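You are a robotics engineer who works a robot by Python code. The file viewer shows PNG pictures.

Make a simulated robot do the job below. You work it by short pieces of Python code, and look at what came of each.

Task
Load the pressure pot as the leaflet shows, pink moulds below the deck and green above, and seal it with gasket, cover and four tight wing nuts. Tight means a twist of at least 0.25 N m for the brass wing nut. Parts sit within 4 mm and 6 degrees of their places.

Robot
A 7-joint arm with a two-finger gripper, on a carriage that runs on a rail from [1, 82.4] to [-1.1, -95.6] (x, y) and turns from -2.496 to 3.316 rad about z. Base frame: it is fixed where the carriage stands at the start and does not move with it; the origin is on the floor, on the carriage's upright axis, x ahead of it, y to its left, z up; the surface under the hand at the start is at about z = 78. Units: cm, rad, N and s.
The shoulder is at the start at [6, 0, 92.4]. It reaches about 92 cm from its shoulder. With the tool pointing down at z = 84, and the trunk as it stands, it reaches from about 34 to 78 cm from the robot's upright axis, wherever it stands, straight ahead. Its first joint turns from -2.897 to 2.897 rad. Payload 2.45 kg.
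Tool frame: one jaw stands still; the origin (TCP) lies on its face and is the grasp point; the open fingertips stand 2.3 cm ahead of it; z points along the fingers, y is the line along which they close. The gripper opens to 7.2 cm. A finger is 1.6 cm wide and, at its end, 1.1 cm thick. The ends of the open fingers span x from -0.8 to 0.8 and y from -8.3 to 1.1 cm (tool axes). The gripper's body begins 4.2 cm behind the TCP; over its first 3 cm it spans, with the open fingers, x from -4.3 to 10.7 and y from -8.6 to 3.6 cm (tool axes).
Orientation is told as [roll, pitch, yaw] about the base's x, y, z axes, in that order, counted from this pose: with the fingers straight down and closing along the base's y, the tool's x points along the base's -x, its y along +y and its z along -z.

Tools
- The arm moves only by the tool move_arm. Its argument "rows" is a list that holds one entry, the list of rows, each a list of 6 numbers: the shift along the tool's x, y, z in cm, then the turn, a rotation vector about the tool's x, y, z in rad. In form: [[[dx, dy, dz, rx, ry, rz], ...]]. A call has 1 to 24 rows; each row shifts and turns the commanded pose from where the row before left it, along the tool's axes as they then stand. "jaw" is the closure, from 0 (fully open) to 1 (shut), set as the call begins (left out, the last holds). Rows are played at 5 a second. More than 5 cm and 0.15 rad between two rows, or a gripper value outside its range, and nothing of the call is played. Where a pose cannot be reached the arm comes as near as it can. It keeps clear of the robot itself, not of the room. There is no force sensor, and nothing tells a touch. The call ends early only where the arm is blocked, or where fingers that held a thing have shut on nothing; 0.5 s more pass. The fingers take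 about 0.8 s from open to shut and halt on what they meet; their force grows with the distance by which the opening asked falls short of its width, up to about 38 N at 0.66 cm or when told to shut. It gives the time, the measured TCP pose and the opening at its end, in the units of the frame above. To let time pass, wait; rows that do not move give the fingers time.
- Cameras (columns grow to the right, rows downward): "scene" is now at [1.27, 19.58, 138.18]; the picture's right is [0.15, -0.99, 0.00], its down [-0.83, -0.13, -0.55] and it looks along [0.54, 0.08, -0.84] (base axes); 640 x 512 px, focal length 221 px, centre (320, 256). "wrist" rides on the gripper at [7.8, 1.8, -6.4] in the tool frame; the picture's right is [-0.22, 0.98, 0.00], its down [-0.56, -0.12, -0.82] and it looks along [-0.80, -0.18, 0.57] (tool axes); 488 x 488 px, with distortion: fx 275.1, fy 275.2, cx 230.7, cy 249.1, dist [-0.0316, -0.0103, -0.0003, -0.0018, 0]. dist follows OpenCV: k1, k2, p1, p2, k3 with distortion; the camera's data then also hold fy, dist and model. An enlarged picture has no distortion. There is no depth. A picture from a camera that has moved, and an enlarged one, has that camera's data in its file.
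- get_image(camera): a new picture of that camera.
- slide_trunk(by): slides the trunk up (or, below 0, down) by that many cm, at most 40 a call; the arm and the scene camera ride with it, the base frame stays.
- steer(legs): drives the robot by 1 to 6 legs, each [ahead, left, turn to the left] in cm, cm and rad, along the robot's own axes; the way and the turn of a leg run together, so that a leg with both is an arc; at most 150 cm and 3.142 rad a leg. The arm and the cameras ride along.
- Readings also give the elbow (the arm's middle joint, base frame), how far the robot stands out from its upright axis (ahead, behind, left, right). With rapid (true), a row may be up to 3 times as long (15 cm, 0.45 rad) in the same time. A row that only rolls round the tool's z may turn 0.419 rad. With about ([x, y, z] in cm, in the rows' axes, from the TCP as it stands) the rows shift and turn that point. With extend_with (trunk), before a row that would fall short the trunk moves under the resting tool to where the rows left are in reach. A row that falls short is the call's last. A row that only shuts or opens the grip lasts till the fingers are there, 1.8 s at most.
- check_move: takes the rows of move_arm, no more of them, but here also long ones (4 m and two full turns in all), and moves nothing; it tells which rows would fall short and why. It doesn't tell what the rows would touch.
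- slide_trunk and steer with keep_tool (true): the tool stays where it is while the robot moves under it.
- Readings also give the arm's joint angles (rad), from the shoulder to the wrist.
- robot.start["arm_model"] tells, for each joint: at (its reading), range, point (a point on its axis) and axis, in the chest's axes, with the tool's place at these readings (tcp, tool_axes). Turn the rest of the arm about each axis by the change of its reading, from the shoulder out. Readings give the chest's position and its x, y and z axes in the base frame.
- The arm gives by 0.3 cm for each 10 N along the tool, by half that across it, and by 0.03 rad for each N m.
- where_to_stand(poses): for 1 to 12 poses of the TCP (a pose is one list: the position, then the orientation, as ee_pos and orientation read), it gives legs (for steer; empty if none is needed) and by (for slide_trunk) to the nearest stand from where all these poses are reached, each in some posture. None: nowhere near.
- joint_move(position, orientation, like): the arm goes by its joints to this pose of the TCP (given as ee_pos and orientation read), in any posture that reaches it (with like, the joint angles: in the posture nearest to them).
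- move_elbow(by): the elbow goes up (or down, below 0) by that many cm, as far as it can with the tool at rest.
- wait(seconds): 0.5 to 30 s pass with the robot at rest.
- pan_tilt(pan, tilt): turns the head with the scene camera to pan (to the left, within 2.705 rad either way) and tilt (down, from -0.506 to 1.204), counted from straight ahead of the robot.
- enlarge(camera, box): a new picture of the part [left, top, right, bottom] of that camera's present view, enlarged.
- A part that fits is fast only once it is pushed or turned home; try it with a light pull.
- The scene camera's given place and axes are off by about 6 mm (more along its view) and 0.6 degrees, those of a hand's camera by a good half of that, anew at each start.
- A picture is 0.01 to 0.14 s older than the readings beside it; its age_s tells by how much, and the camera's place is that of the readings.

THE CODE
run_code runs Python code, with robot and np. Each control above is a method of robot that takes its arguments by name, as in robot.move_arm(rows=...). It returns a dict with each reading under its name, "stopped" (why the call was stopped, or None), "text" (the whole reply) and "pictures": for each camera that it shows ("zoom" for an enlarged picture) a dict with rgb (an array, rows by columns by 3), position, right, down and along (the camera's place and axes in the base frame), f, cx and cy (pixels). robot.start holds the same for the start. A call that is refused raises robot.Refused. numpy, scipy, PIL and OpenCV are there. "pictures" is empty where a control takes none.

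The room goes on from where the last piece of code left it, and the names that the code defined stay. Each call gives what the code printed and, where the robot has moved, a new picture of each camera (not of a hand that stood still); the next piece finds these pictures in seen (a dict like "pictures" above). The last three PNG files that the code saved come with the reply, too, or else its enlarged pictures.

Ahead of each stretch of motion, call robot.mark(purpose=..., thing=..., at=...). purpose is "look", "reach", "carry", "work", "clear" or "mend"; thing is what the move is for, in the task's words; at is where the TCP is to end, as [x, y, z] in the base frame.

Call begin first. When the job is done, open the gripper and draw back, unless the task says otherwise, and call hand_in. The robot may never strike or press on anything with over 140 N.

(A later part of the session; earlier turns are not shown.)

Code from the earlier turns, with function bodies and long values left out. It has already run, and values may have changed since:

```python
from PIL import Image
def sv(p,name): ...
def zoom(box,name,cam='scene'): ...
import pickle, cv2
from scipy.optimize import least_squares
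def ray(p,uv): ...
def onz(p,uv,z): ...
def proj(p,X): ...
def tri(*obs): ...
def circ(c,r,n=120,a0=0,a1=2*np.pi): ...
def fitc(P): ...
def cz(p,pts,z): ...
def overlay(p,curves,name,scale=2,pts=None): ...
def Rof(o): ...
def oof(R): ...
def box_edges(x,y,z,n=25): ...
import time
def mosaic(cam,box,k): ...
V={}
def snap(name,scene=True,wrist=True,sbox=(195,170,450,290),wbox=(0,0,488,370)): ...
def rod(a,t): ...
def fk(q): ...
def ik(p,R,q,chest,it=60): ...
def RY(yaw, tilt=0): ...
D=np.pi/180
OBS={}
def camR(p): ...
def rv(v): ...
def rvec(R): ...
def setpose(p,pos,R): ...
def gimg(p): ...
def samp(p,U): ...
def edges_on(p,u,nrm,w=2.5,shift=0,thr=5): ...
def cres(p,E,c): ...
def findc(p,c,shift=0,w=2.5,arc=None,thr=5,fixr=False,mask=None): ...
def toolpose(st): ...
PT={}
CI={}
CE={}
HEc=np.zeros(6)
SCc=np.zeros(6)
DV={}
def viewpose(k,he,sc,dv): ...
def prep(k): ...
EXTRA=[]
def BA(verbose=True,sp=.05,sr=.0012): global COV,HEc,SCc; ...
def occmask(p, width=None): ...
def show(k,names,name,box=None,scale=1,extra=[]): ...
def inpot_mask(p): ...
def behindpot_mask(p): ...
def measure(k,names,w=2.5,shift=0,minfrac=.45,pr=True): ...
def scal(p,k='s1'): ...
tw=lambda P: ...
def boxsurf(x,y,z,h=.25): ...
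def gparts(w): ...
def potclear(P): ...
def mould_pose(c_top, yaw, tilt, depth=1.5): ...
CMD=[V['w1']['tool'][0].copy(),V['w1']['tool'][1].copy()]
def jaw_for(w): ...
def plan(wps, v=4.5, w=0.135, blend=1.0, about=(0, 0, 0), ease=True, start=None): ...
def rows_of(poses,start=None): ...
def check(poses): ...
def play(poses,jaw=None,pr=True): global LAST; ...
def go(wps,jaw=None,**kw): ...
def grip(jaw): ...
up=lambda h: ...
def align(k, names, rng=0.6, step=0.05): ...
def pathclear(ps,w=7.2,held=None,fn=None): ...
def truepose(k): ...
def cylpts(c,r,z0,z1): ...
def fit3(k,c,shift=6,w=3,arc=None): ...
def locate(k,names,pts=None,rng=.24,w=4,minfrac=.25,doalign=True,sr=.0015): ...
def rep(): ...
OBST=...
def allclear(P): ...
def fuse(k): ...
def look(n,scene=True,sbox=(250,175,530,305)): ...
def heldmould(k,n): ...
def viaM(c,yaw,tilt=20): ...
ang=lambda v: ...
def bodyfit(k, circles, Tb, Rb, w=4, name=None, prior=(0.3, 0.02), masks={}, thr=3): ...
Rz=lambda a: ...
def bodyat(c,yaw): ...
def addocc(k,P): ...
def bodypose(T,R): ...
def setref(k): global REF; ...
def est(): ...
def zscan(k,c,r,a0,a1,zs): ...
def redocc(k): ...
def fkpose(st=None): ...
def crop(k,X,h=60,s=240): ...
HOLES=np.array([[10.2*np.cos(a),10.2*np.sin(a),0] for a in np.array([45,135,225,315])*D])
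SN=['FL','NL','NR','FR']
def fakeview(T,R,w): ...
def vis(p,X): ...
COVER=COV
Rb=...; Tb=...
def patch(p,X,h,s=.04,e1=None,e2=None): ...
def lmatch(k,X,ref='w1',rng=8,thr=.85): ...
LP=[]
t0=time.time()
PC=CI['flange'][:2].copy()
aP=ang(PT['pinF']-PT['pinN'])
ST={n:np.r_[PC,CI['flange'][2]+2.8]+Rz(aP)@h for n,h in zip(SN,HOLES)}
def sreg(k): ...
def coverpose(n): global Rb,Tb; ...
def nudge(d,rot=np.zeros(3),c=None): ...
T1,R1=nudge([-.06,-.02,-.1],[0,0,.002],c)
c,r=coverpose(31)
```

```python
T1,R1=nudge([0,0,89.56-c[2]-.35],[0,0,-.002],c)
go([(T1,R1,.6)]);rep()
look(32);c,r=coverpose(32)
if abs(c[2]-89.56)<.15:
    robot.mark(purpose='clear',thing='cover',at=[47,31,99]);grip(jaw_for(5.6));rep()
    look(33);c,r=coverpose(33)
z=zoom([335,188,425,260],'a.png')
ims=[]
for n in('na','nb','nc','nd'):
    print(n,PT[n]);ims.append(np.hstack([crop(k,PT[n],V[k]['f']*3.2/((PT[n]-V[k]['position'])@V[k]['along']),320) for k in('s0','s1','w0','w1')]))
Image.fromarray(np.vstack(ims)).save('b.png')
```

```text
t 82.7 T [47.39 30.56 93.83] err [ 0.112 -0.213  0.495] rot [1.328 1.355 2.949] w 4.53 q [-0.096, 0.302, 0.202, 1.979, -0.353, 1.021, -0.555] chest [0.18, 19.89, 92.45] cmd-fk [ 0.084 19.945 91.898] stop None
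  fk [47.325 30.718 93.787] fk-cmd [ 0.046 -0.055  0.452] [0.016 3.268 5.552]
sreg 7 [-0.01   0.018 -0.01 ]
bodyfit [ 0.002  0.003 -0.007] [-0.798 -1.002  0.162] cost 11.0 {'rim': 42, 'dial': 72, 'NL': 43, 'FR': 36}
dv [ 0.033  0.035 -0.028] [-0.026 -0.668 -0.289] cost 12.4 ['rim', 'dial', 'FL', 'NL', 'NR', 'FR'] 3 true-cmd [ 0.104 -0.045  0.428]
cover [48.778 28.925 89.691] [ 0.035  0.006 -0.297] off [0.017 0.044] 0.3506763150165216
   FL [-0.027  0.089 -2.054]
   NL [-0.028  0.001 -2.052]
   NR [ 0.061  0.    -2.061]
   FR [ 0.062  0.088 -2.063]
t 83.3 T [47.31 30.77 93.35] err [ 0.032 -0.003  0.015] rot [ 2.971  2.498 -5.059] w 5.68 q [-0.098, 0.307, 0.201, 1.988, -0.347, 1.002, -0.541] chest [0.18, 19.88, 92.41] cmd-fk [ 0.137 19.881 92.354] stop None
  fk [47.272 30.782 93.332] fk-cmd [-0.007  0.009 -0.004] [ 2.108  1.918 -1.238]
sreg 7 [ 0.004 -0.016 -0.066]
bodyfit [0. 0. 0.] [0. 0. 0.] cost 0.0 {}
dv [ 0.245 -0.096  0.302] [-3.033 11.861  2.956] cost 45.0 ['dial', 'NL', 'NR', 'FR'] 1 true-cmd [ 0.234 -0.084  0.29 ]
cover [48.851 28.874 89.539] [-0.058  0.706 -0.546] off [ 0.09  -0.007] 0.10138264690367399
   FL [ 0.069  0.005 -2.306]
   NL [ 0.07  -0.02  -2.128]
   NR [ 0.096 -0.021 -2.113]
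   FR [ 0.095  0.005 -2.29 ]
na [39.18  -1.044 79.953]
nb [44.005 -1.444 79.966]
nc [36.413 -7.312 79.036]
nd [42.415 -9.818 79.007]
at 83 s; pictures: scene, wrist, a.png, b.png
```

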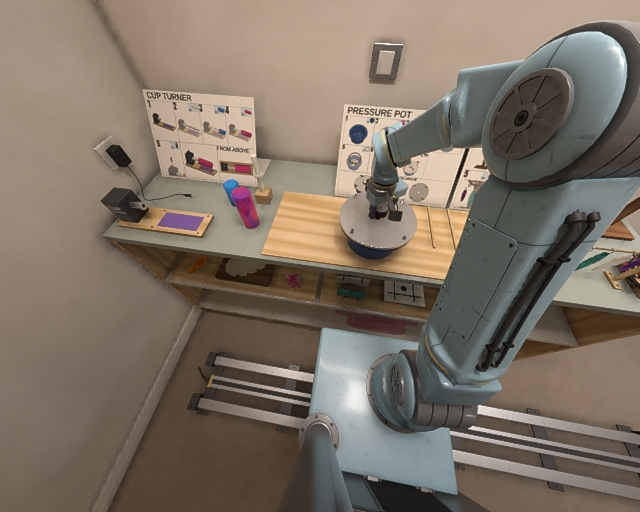

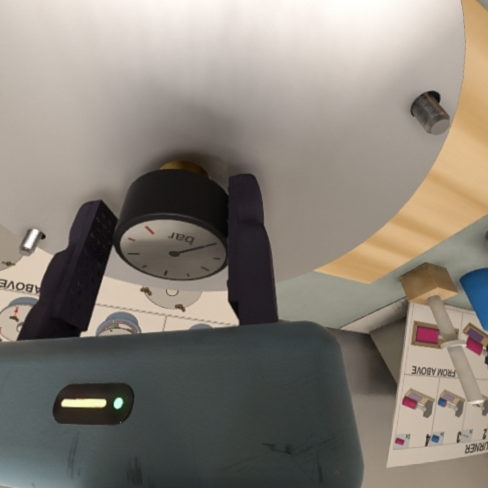

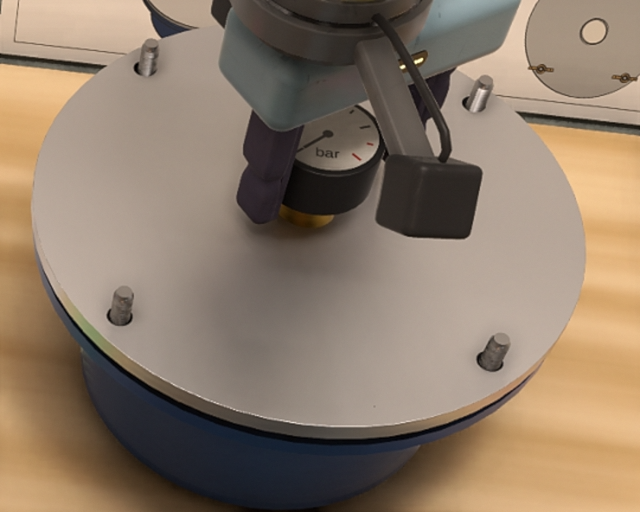

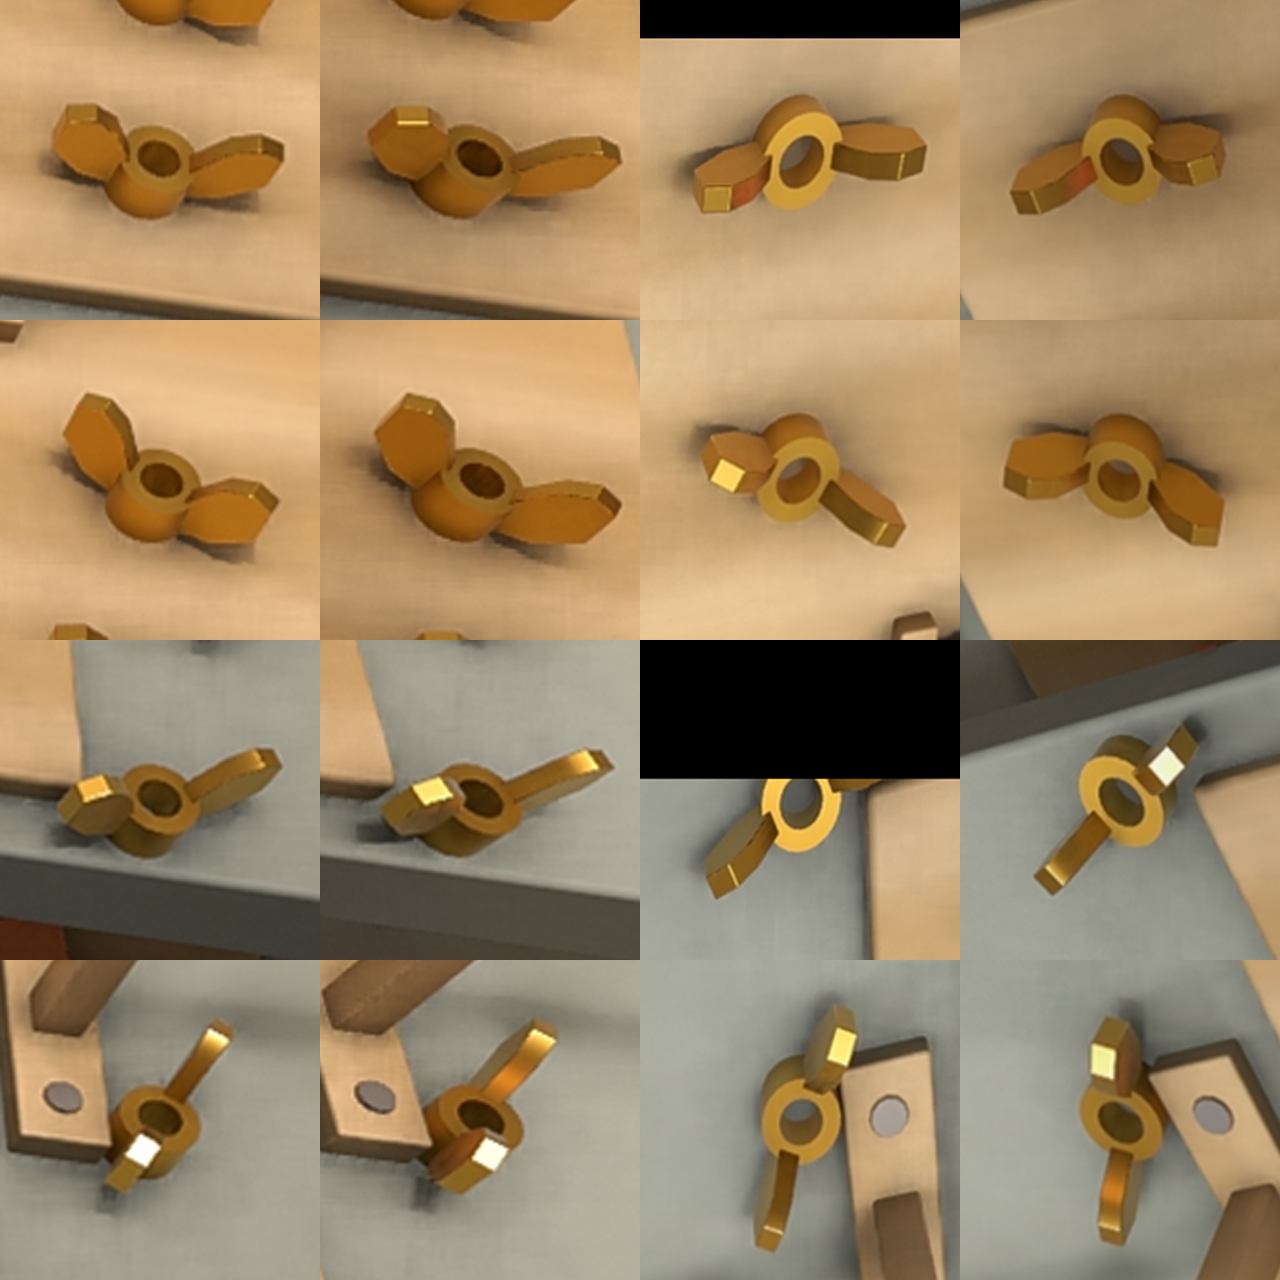

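```python
DV['w33']=np.zeros(6);prep('w33')
CC=np.array([48.778,28.925,89.69]);CI['cv']=np.r_[CC,11.39];CI['dl']=np.r_[CC+up(COVER['dial'][2]),COVER['dial'][3]]
print(fit3('s33',CI['cv'],2,2),fit3('s32',CI['cv'],2,2))
tips=dict(na=[(429,230),(519,214)],nb=[(474,335),(556,357)],nc=[(257,203),(320,141)],nd=[(323,377),(320,301)])
NA={}
for n,t in tips.items():
    P=onz(V['w1'],t,PT[n][2]+1.05);NA[n]=ang(P[1]-P[0])%np.pi;print(n,P.mean(0)-PT[n],np.linalg.norm(P[1]-P[0]),NA[n]/D)
print('rack',PT['rack'],PT['scrN'],PT['scrF'])
print('rod',tri((V['w0'],(756,470)),(V['w1'],(246,565))),tri((V['w0'],(611,497)),(V['w1'],(129,586))),'pendant tip',tri((V['w0'],(749,341)),(V['w1'],(306,436)),(V['s1'],(1555,493))))
print('foot',tri((V['w0'],(790,194)),(V['w1'],(340,305)),(V['s1'],(1461,582))),tri((V['w0'],(834,187)),(V['w1'],(378,295)),(V['s1'],(1427,578))))
print('post top corners',onz(V['w1'],[(300,555),(323,551),(337,571),(310,575)],PT['rack'][2]))
OBST.pop('handle');OBST['cover']=(CC[0],CC[1],11.4,89.7);OBST['gauge']=(CC[0],CC[1],2.35,93.8);OBST['rackpost']=(PT['rack'][0],PT['rack'][1],.75,91.8)
def nutgrasp(n,yaw,tilt=0,h=.25):
    R=RY(yaw,tilt);return PT[n]+up(-1+h)-R@np.array([0,-.8,2.3]),R
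for n in tips:
    for y in(NA[n],NA[n]-np.pi):
        T,R=nutgrasp(n,y);print(n,round(y/D),{k:round(float(min(allclear(P@R.T+T+up(h)).min() for h in(0,2,4,6,9))),2) for k,P in gparts(2.8).items()})
```

```text
(array([48.768, 28.919, 89.69 , 11.393]), np.float64(0.86), np.float64(0.86)) (array([48.773, 28.929, 89.69 , 11.399]), np.float64(0.82), np.float64(0.82))
na [0.058 0.049 1.05 ] 3.5444616554638744 86.01679402554952
nb [0.065 0.093 1.05 ] 3.437993352642268 60.944332599958514
nc [0.072 0.034 1.05 ] 3.717245282121462 109.68306951958454
nd [0.021 0.056 1.05 ] 3.538543932167707 148.86528525565834
rack [44.931 -8.124 91.682] [42.835 -8.065 78.756] [46.75  -8.002 78.944]
rod (array([ 44.776, -11.274,  91.223]), [0.011, 0.011]) (array([ 44.658, -16.362,  91.33 ]), [0.009, 0.009]) pendant tip (array([ 44.732, -11.183,  83.168]), [0.007, 0.055, 0.049])
foot (array([41.796, -8.879, 78.636]), [0.044, 0.023, 0.022]) (array([41.85 , -7.165, 78.594]), [0.052, 0.097, 0.079])
post top corners [[44.467 -8.598 91.682]
 [44.485 -7.659 91.682]
 [45.478 -7.713 91.682]
 [45.432 -8.826 91.682]]
na 86 {'fing': 5.6, 'body': 3.91, 'cam': 6.59, 'conn': 9.02, 'wrist': 4.0}
na -94 {'fing': 6.21, 'body': 4.42, 'cam': 9.22, 'conn': 3.01, 'wrist': 2.93}
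nb 61 {'fing': 3.73, 'body': 2.64, 'cam': 4.75, 'conn': 7.0, 'wrist': 1.67}
nb -119 {'fing': 4.04, 'body': 2.64, 'cam': 10.6, 'conn': 0.57, 'wrist': 0.9}
nc 110 {'fing': 4.32, 'body': 1.09, 'cam': 6.0, 'conn': 7.51, 'wrist': 3.54}
nc -70 {'fing': 5.37, 'body': 3.34, 'cam': 10.36, 'conn': 3.33, 'wrist': 2.09}
nd 149 {'fing': -0.4, 'body': -0.65, 'cam': 0.53, 'conn': 2.69, 'wrist': -0.21}
nd -31 {'fing': -0.15, 'body': -0.72, 'cam': 7.36, 'conn': -0.03, 'wrist': 0.0}
at 83 s; pictures: none, as the robot has not moved
```

```python
A=CMD[0]+CMD[1][:,1]*.4
go([(A+up(.6),CMD[1],1.),(A+up(4),CMD[1],3)])
Tg,Rg=nutgrasp('nb',NA['nb'])
ps=plan([(np.r_[Tg[:2]+[-.5,5],97],Rg),(Tg+Rg[:,1]*.6+up(6),Rg),(Tg+Rg[:,1]*.6+up(3),Rg,1.8)],blend=1.4)
pc=pathclear(ps,5.6,fn=allclear);print(len(ps),pc,check(ps))
if min(pc.values())>.6:
    robot.mark(purpose='reach',thing='wing nut',at=Tg.round(1).tolist())
    play(ps,jaw=jaw_for(3.1));rep();look(34)
    show('w34',[],'a.png',extra=[circ(PT['nb'],.85,30),circ(PT['nb'],.45,20)]);show('s34',['cv','dl'],'b.png',(500,40,1680,780),1.2)
```

```text
t 84.3 T [47.11 30.98 97.34] err [ 0.062 -0.12   0.005] rot [ 0.27  -0.618 -5.043] w 5.68 q [-0.098, 0.25, 0.208, 1.929, -0.374, 1.141, -0.59] chest [0.19, 19.88, 92.42] cmd-fk [ 0.202 19.918 92.303] stop None
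12 {'fing': 1.18, 'body': 2.64, 'cam': 5.32, 'conn': 7.21, 'wrist': 2.62} every row is in reach
t 87.1 T [43.04 -0.98 84.42] err [ 0.259 -0.216 -0.096] rot [ 1.36   0.387 -2.679] w 3.1 q [0.527, 0.447, 0.019, 2.1, -0.194, 0.693, -1.742] chest [0.19, 19.88, 92.42] cmd-fk [-0.007 20.099 92.431] stop None
  fk [42.918 -0.973 84.435] fk-cmd [ 0.137 -0.209 -0.081] [ 1.059  2.807 -0.599]
at 87 s; pictures: scene, wrist, a.png, b.png
```

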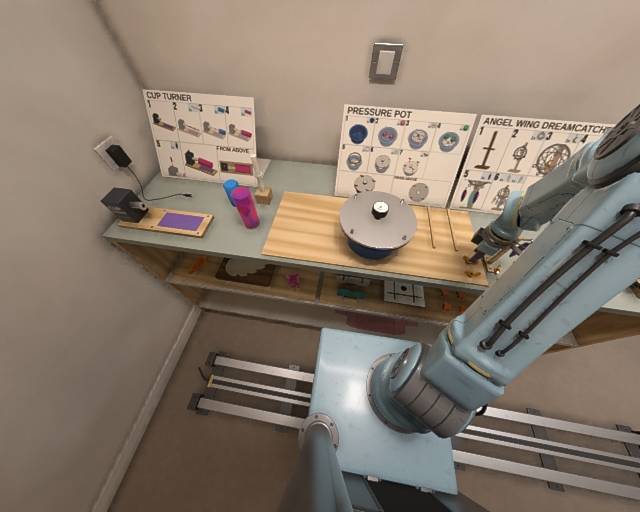

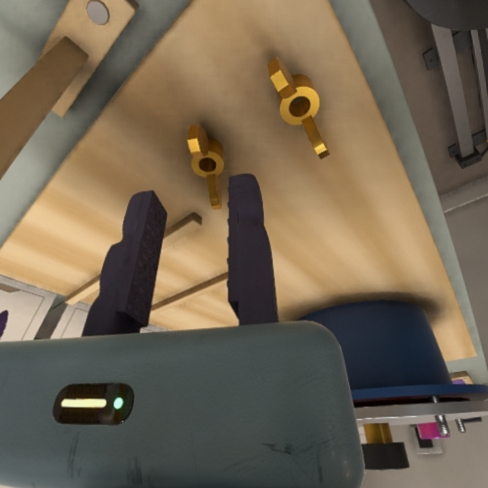

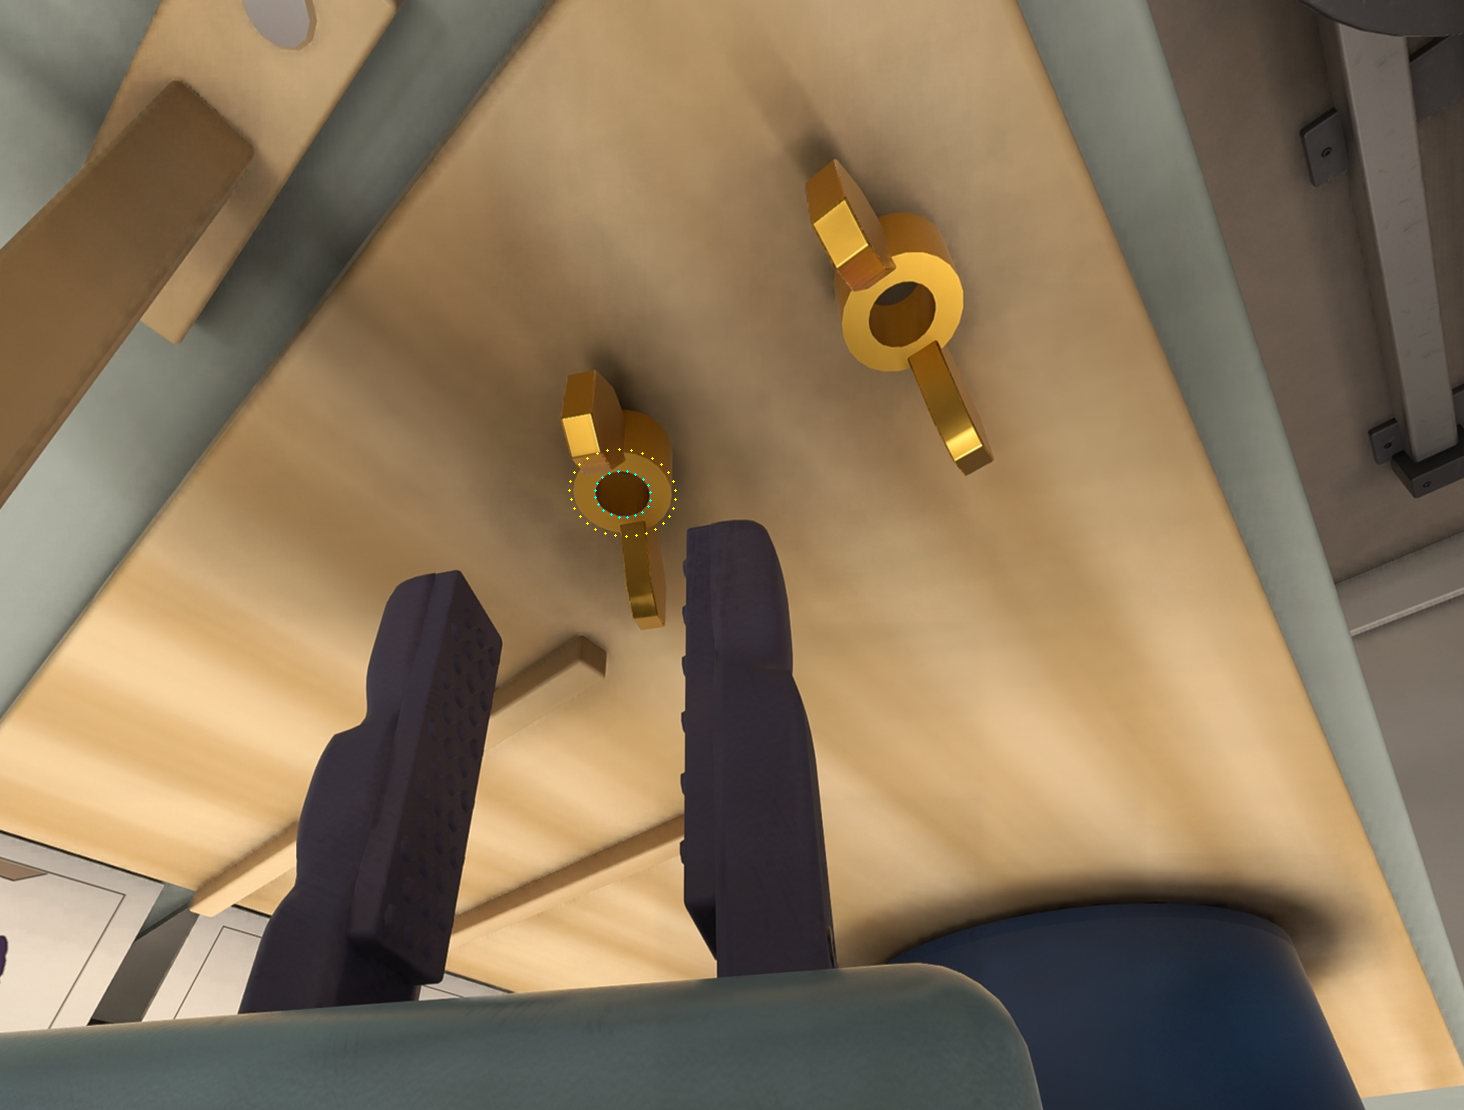

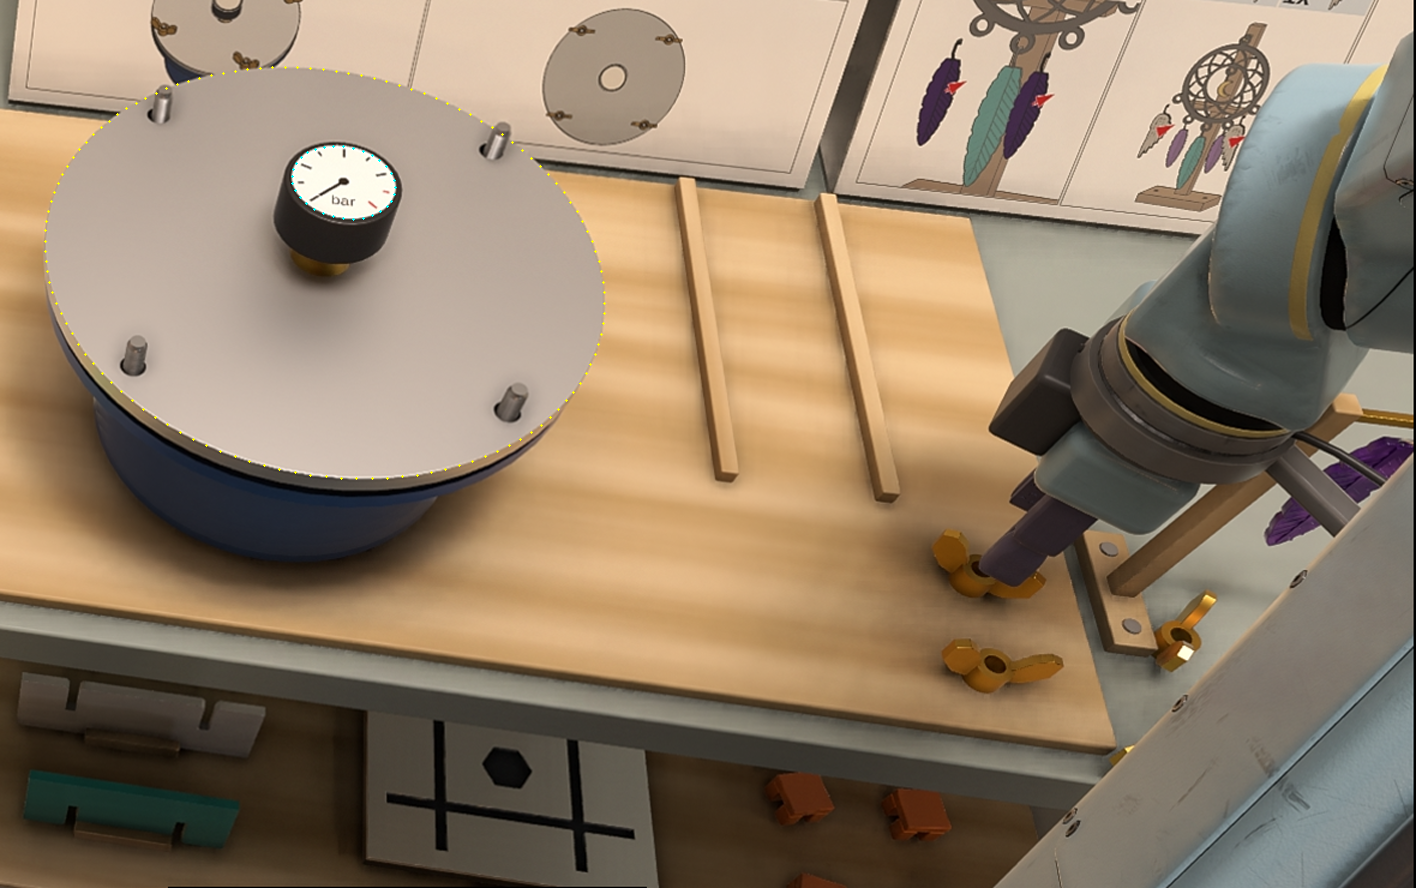

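```python
print(fit3('w34',np.r_[PT['nb'],.435],3,2),fit3('w34',np.r_[PT['na'],.435],6,2),fit3('w34',np.r_[PT['na'],.8],6,2))
go([(Tg+Rg[:,1]*.55+up(1),Rg,1.3),(Tg+Rg[:,1]*.0,Rg,.6)]);rep()
grip(1.0);rep()
def wzoom(k,box=(170,130,270,230)):
    p=robot.enlarge(camera='wrist',box=list(box))['pictures']['zoom'];p=dict(p);p['cx']-=.5;p['cy']-=.5;V[k]['z']=p;return p
def zv(k):
    p=V[k]['z'];setpose(p,V[k]['position'],camR(V[k]));return p
look(35,scene=False);wzoom('w35',(155,125,275,245));T,R=V['w35']['tool']
cn=findc(zv('w35'),np.r_[PT['nb'],.435],shift=14,w=3)['c'];print(cn,R.T@(cn[:3]-T))
overlay(zv('w35'),[circ(cn,.435,30),circ(cn,.8,40),circ(cn-[0,0,1,0],.8,40)],'a.png',2)
```

```text
(array([44.   , -1.459, 79.966,  0.431]), np.float64(1.0), np.float64(1.0)) (array([39.2  , -0.991, 79.953,  0.431]), np.float64(1.0), np.float64(1.0)) (array([39.199, -0.992, 79.953,  0.783]), np.float64(0.84), np.float64(0.84))
t 88.4 T [43.39 -1.22 81.61] err [ 0.085 -0.164  0.094] rot [ 1.36   0.387 -2.679] w 3.1 q [0.525, 0.513, 0.019, 2.103, -0.176, 0.611, -1.714] chest [0.19, 19.88, 92.42] cmd-fk [ 0.025 20.    92.303] stop None
  fk [43.411 -1.166 81.563] fk-cmd [ 0.105 -0.11   0.047] [ 0.454  1.947 -0.747]
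t 89.2 T [43.4  -1.22 81.6 ] err [ 0.095 -0.164  0.084] rot [ 1.36   0.387 -2.679] w 1.42 q [0.525, 0.513, 0.021, 2.103, -0.176, 0.611, -1.714] chest [0.19, 19.88, 92.42] cmd-fk [-0.017 19.926 92.303] stop None
  fk [43.453 -1.092 81.564] fk-cmd [ 0.147 -0.036  0.047] [1.301 1.453 0.996]
[44.078 -1.4   79.966  0.432] [-0.06  -0.714  1.595]
at 89 s; pictures: scene, wrist, a.png
```

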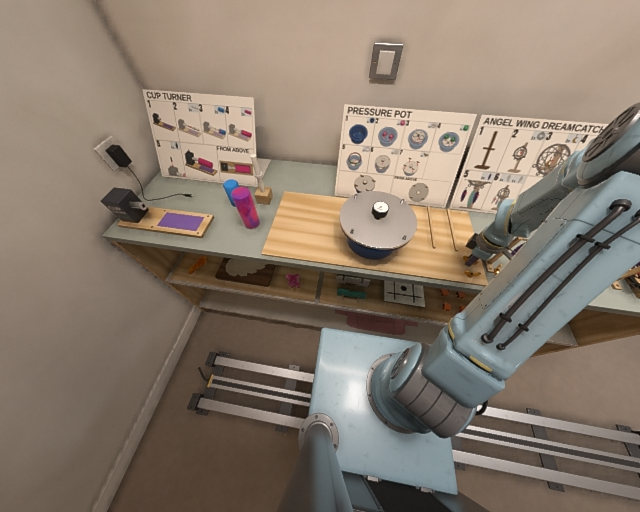

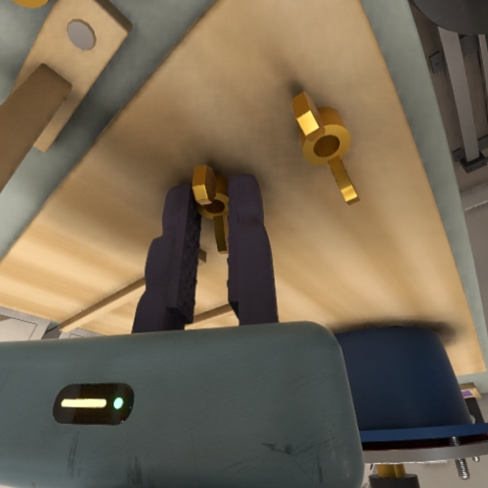

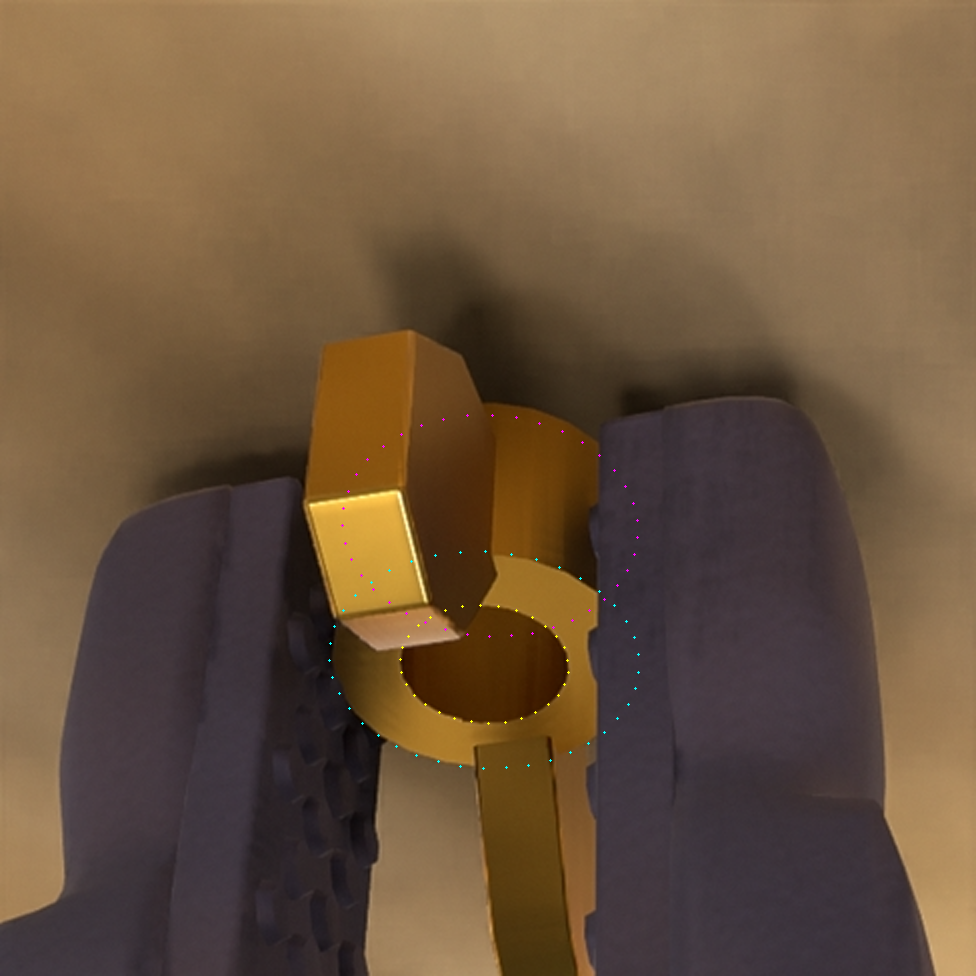

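```python
for n in('na','nb','nc','nd'):CI[n+'b']=np.r_[PT[n],.431]
CI['scr']=np.r_[PT['scrN'],.4]
EXTRA+=[('nab','nbb',[2,3],.003),('ncb','ndb',[2,3],.003),('nab','ncb',[3],.003),('cv','dl',[0,1],.005)]
def meas1(k,n,shift=5,w=2,minfrac=.6):
    r=findc(V[k],CI[n],shift=shift,w=w,thr=3)
    if r and r['frac']>minfrac:CE[(k,n)]=r['E'];return (k,n,(r['c']-CI[n]).round(2).tolist())
for k in('s0','s1','w0','w1'):print([meas1(k,n,2) for n in('nab','nbb','ncb','ndb','scr')])
print([meas1('w34',n,8) for n in('nab','nbb','scr')],[meas1('w35',n,12) for n in('nab','scr')])
sreg('s34');measure('s34',['cv','dl']);print([meas1('s34',n,2) for n in('nab','ndb','scr')])
OBS['s34']={n:v for n in LP for v in [lmatch('s34',PT[n])] if v is not None}
BA(0,sp=.045,sr=.0013)
for n in('nab','nbb','ncb','ndb','cv','dl','flange'):print(n,CI[n])
print(DV['w34'],DV['w35'])
T,R=truepose('w35');cn=findc(zv('w35'),CI['nbb'],shift=14,w=3)['c'];HN=R.T@(cn[:3]-T);print(cn,HN)
print('hub',findc(zv('w35'),np.r_[cn[:3],.785],w=3)['c'])
for r in(.785,.85):
    V['tmp']=zv('w35');print(r,zscan('tmp',cn,r,190,215,np.arange(78.6,79.4,.02)));V.pop('tmp')
```

```text
[('s0', 'nab', [0.04, 0.02, 0.0, -0.01]), ('s0', 'nbb', [0.0, -0.02, 0.0, -0.01]), ('s0', 'ncb', [0.04, 0.01, 0.0, -0.01]), ('s0', 'ndb', [0.06, -0.0, 0.0, -0.01]), ('s0', 'scr', [0.0, 0.0, 0.0, -0.01])]
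[('s1', 'nab', [0.04, 0.01, 0.0, -0.01]), ('s1', 'nbb', [-0.01, -0.03, 0.0, -0.01]), ('s1', 'ncb', [0.04, -0.0, 0.0, -0.01]), ('s1', 'ndb', [0.06, -0.03, 0.0, -0.01]), ('s1', 'scr', [0.0, -0.02, 0.0, -0.01])]
[('w0', 'nab', [0.03, 0.02, 0.0, -0.0]), ('w0', 'nbb', [0.0, -0.04, 0.0, -0.01]), ('w0', 'ncb', [0.03, 0.01, 0.0, -0.0]), ('w0', 'ndb', [0.04, 0.01, 0.0, -0.01]), ('w0', 'scr', [0.01, -0.01, 0.0, 0.01])]
[('w1', 'nab', [0.04, 0.02, 0.0, -0.0]), ('w1', 'nbb', [0.0, -0.03, 0.0, -0.0]), ('w1', 'ncb', [0.04, -0.0, 0.0, -0.01]), ('w1', 'ndb', [0.05, -0.03, 0.0, -0.01]), ('w1', 'scr', [0.01, -0.01, 0.0, -0.0])]
[('w34', 'nab', [0.02, 0.05, 0.0, 0.0]), ('w34', 'nbb', [-0.0, -0.02, 0.0, -0.0]), ('w34', 'scr', [-0.02, 0.0, 0.0, -0.0])] [('w35', 'nab', [0.08, 0.1, 0.0, 0.0]), ('w35', 'scr', [0.05, 0.04, 0.0, -0.0])]
sreg 6 [-0.016 -0.007 -0.026]
s34 cv:0.91 dl:1.00
[('s34', 'nab', [0.03, -0.01, 0.0, -0.01]), ('s34', 'ndb', [0.04, -0.05, 0.0, -0.01]), ('s34', 'scr', [-0.01, -0.05, 0.0, 0.0])]
HE [ 0.122 -0.017 -0.074] [0.97 1.1  1.51] sd [0.02  0.015 0.083] [0.344 0.361 0.696]
SC [-0.618 -0.356  0.15 ] [0.185 1.569 1.148]
bad []
nab [39.212 -1.016 79.983  0.429]
nbb [44.005 -1.47  79.983  0.428]
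ncb [36.439 -7.288 79.082  0.425]
ndb [42.43  -9.793 79.082  0.423]
cv [48.788 28.924 89.694 11.396]
dl [48.788 28.924 93.756  2.014]
flange [48.762 28.881 88.357 11.279]
[ 0.017  0.005 -0.014 -0.    -0.     0.001] [-0.038 -0.034 -0.016 -0.     0.    -0.   ]
[44.021 -1.455 79.983  0.431] [-0.033 -0.707  1.563]
hub [44.02  -1.455 79.983  0.781]
0.785 [(np.float64(78.88), 31.3)]
0.85 [(np.float64(78.96), 28.5)]
at 89 s; pictures: none, as the robot has not moved
```

```python
PC=CI['flange'][:2].copy();ST={n:np.r_[PC,91.14]+Rz(aP)@h for n,h in zip(SN,HOLES)}
for n in SN:CI['t'+n]=np.r_[ST[n],.33]
for n in('na','nb','nc','nd'):PT[n]=CI[n+'b'][:3].copy()
NB=HN+[0,0,1.1]
def nutat(p,yaw):R=RY(yaw*D);return np.array(p,float)-R@NB,R
held=boxsurf((-2.3,2.3),(-.8,.8),(-2.1,0))+NB
S_='FL'
ps=plan([nutat([44,-1.3,85],62),nutat([45.5,6,95],88),nutat(np.r_[ST[S_][:2]+[0,-1],95],163),(*nutat(ST[S_]+up(2),165),2),(*nutat(ST[S_]+up(.9),165),.6)],blend=1.4,w=.145,about=NB)
pc=pathclear(ps,1.5,held,allclear);print(len(ps),pc,check(ps))
robot.mark(purpose='carry',thing='wing nut',at=nutat(ST[S_],165)[0].round(1).tolist())
if min(pc.values())>.6:
    play(ps);rep();look(36);wzoom('w36',(155,115,275,235))
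    LM=['cv','dl']+['t'+n for n in SN];show('w36',LM,'a.png');z=zoom([345,175,395,215],'b.png')
```

```text
18 {'fing': 1.45, 'body': 2.65, 'cam': 4.63, 'conn': 6.39, 'wrist': 1.96, 'held': 1.04} every row is in reach
t 93.1 T [56.01 35.22 94.85] err [ 0.106 -0.101  0.147] rot [-3.603  2.004 -1.791] w 1.42 q [0.054, 0.536, 0.527, 1.627, -0.648, 1.251, -2.667] chest [0.19, 19.88, 92.42] cmd-fk [ 0.165 19.928 92.314] stop None
  fk [55.869 35.283 94.739] fk-cmd [-0.035 -0.038  0.036] [-3.459  2.531 -1.919]
at 93 s; pictures: scene, wrist, a.png, b.png
```

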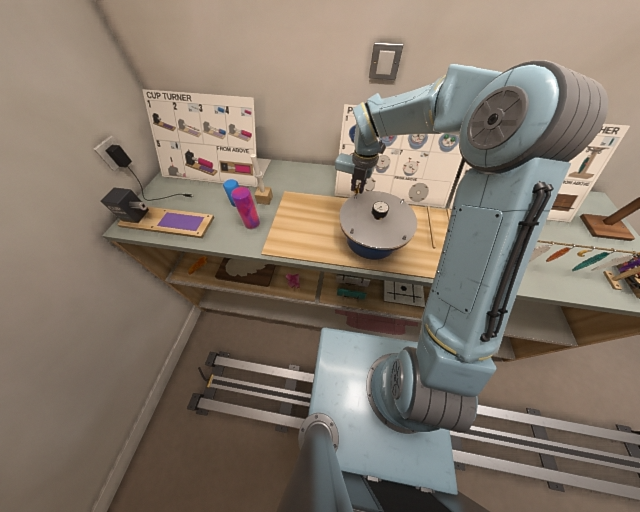

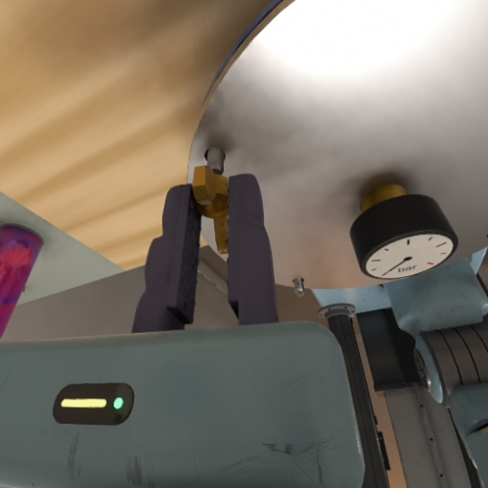

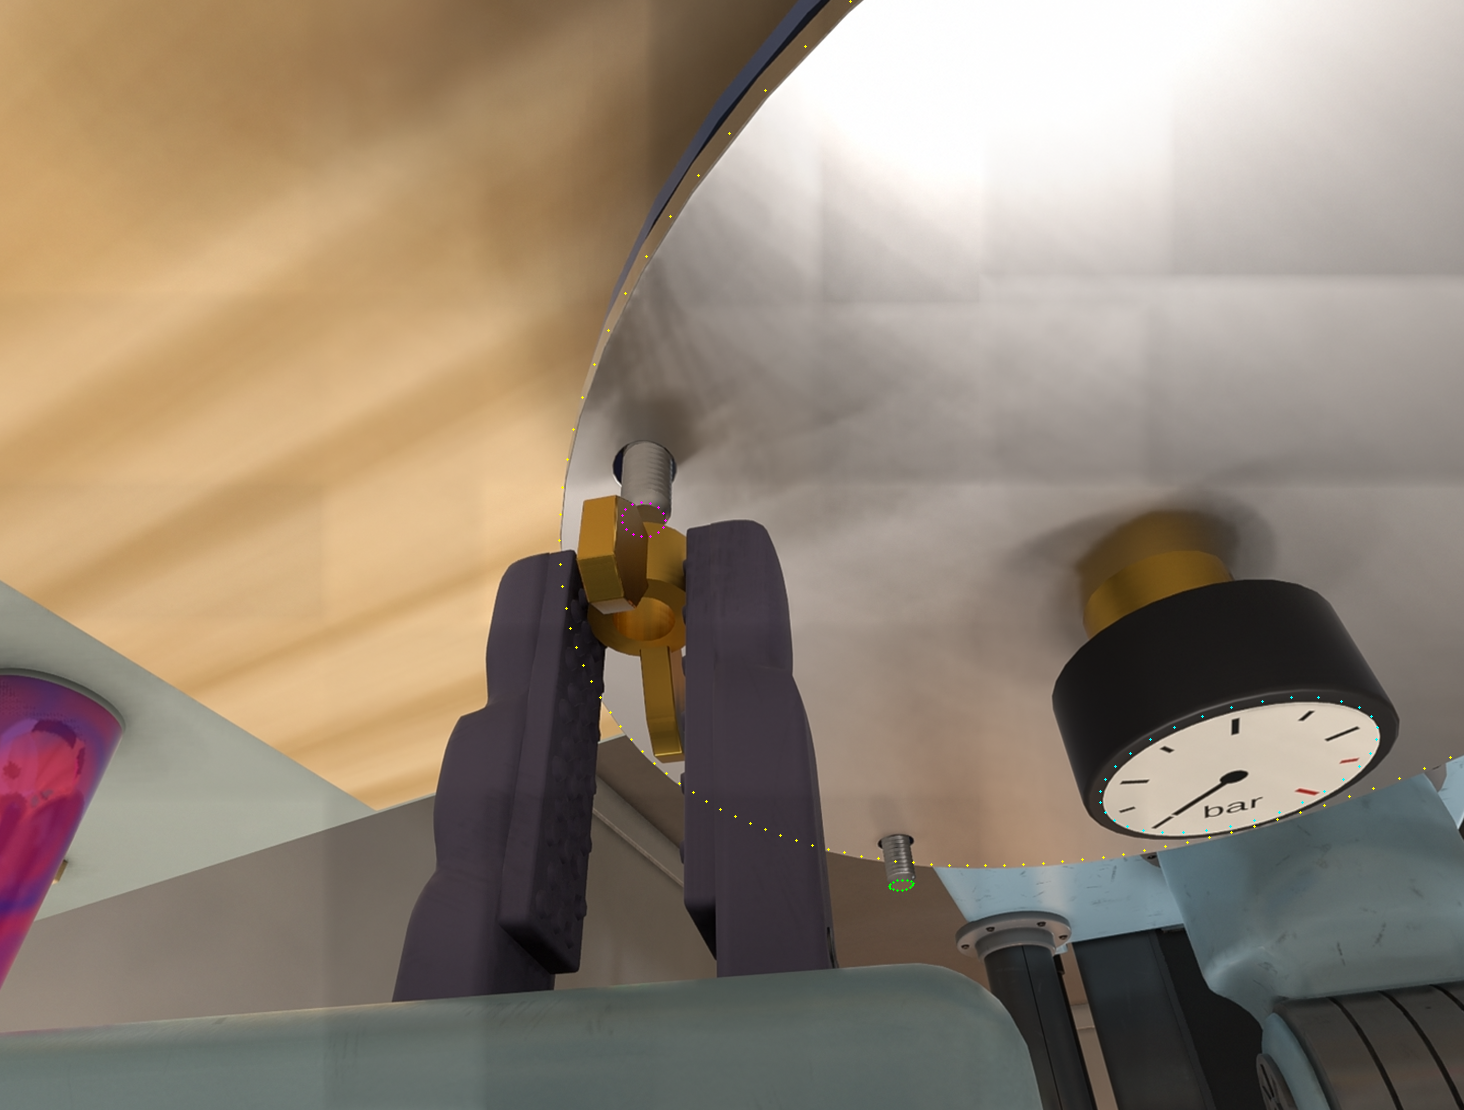

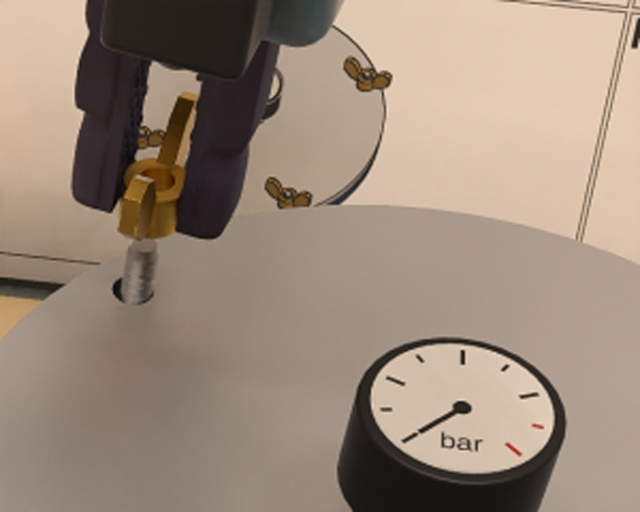

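```python
CC=CI['cv'][:3].copy()
for n,h in zip(SN,HOLES):CI['h'+n]=np.r_[CC+Rz(-.297*D)@h,.52]
def nutlook(n,S_,fresh=True,names=None,refit=True,img=True):
    global HN,NB
    k='w%s'%n
    if fresh:look(n);wzoom(k,(155,115,275,235))
    T,R=locate(k,names or ['cv','dl','h'+S_],w=3,rng=.16,minfrac=.3);setref(k);sreg('s%s'%n)
    m=T+R@HN;r=findc(zv(k),np.r_[m,.431],shift=8,w=3,thr=1.5)
    if r:
        h=R.T@(r['c'][:3]-T);print('bore in tool',h,round(r['c'][3],3),round(r['frac'],2),'was',HN)
    b=T+R@NB;off=b-ST[S_];print('nut bottom - stud top',off,'tilt',R[:2,2]/D)
    r=findc(V['s%s'%n],np.r_[m,.425],shift=2,w=1.5,thr=3,fixr=True)
    if r:print('scene bore - wrist bore',r['c'][:2]-m[:2],round(r['frac'],2))
    if img:
        cur=[circ(m,.431,30),circ(b,.785,40),circ(ST[S_],.33,24),circ(ST[S_]-[0,0,.8],.4,24),circ(CI['h'+S_],.52,30)]
        overlay(zv(k),cur,'a.png',2);a=np.array(Image.open('a.png'))
        u=proj(V['s%s'%n],ST[S_]).astype(int);show('s%s'%n,[],'a.png',(u[0]-61,max(u[1]-100,0),u[0]+61,max(u[1]-100,0)+162),6,extra=cur);b_=np.array(Image.open('a.png'))
        Image.fromarray(np.hstack([a[:972],b_[:972]])).save('a.png')
    return off
off=nutlook(36,'FL',fresh=False)
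```

```text
w36 align [ 0.06  0.02 -0.06] 8.42
w36 cv:0.81 dl:1.00 hFL:0.53
w36 dv [ 0.061  0.014 -0.045] [-0.308 -1.104 -0.434] cost 8.4 true [55.917 35.294 94.728] true-cmd [ 0.013 -0.027  0.025] [-3.752  0.89  -2.321]
sreg 6 [-0.003 -0.013 -0.043]
bore in tool [-0.036 -0.706  1.563] 0.431 0.77 was [-0.033 -0.707  1.563]
nut bottom - stud top [ 0.012 -0.037  0.922] tilt [-0.051 -0.215]
scene bore - wrist bore [-0.054 -0.002] 0.9
at 93 s; pictures: a.png
```

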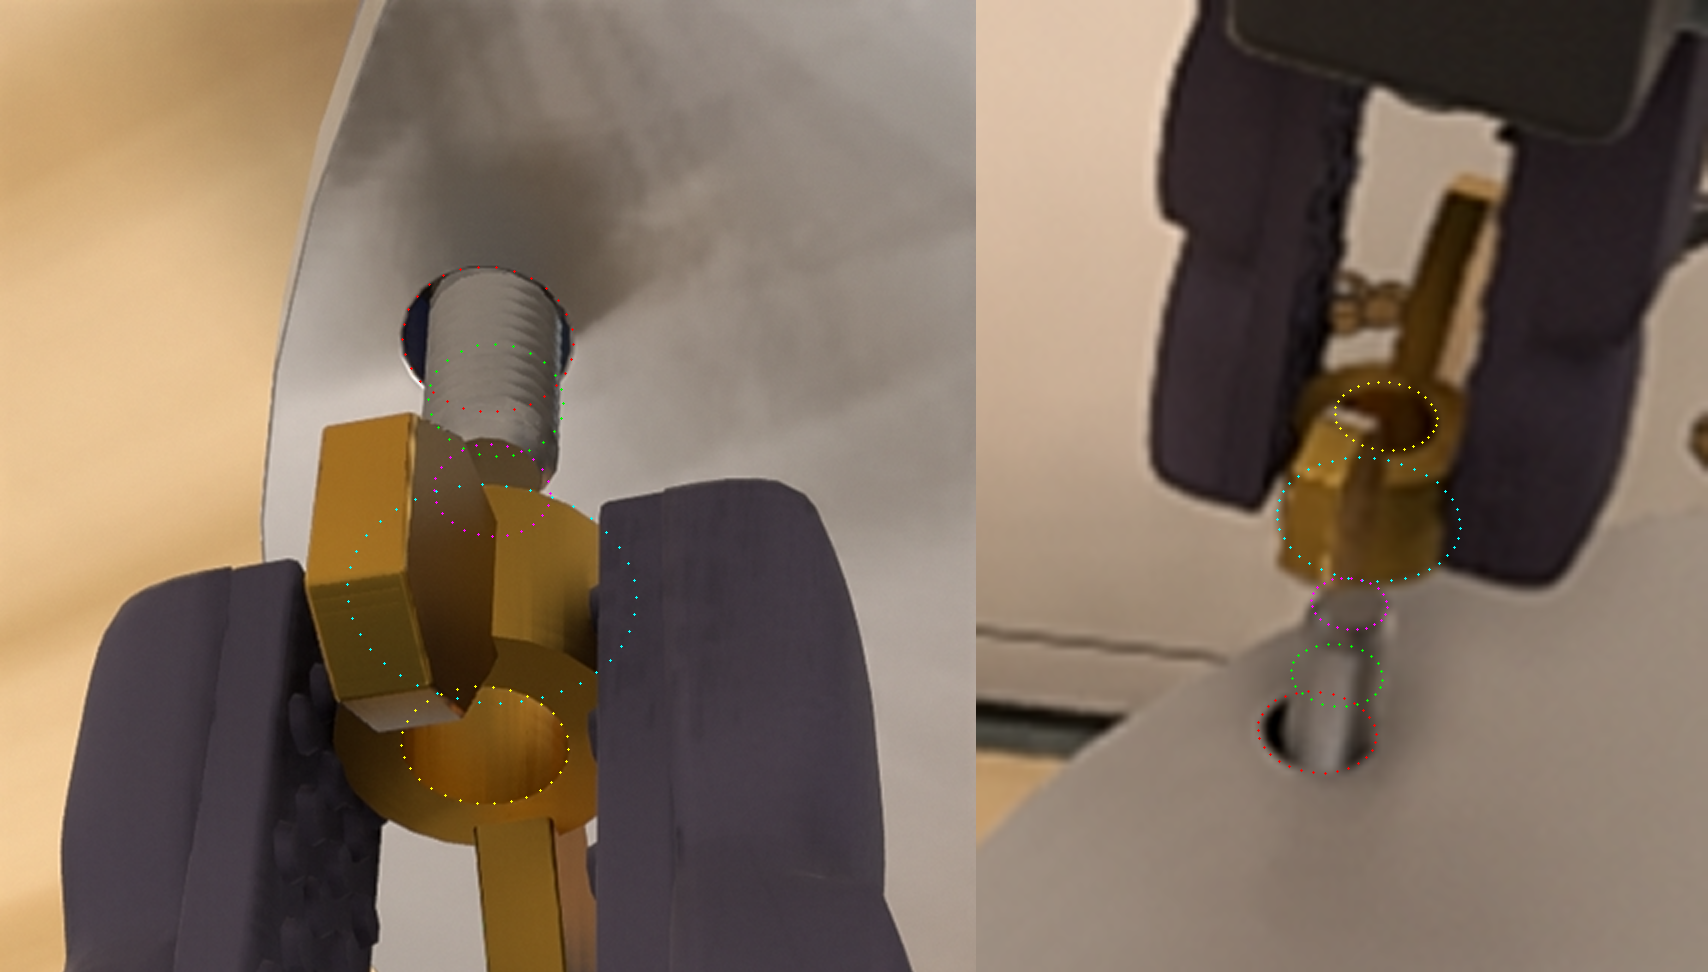

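```python
for n in SN:ST[n][2]=91.11
ST['FL'][1]+=.025
go([(CMD[0]+[0,.04,-.5],CMD[1],.4),(CMD[0]+[0,.04,-1.38],CMD[1],.25)]);rep()
off=nutlook(37,'FL')
```

```text
t 94.6 T [55.92 35.3  93.27] err [ 0.016 -0.061 -0.053] rot [-5.534  2.524 -1.79 ] w 1.42 q [0.049, 0.553, 0.522, 1.646, -0.648, 1.211, -2.639] chest [0.19, 19.88, 92.42] cmd-fk [ 0.136 19.889 92.356] stop None
  fk [55.898 35.362 93.317] fk-cmd [-0.006  0.001 -0.006] [-4.678  2.707 -4.128]
w37 align [ 0.06  0.   -0.04] 8.65
w37 cv:0.60 dl:1.00 hFL:0.31
w37 dv [ 0.082 -0.011 -0.033] [-0.565 -0.775 -2.031] cost 25.8 true [55.974 35.364 93.249] true-cmd [ 0.07   0.004 -0.073] [-5.445  1.488 -4.634]
sreg 6 [-0.003 -0.011 -0.046]
bore in tool [-0.035 -0.707  1.563] 0.43 0.81 was [-0.033 -0.707  1.563]
nut bottom - stud top [ 0.069  0.003 -0.527] tilt [-0.086 -0.312]
scene bore - wrist bore [-0.084  0.014] 0.75
at 95 s; pictures: scene, wrist, a.png
```

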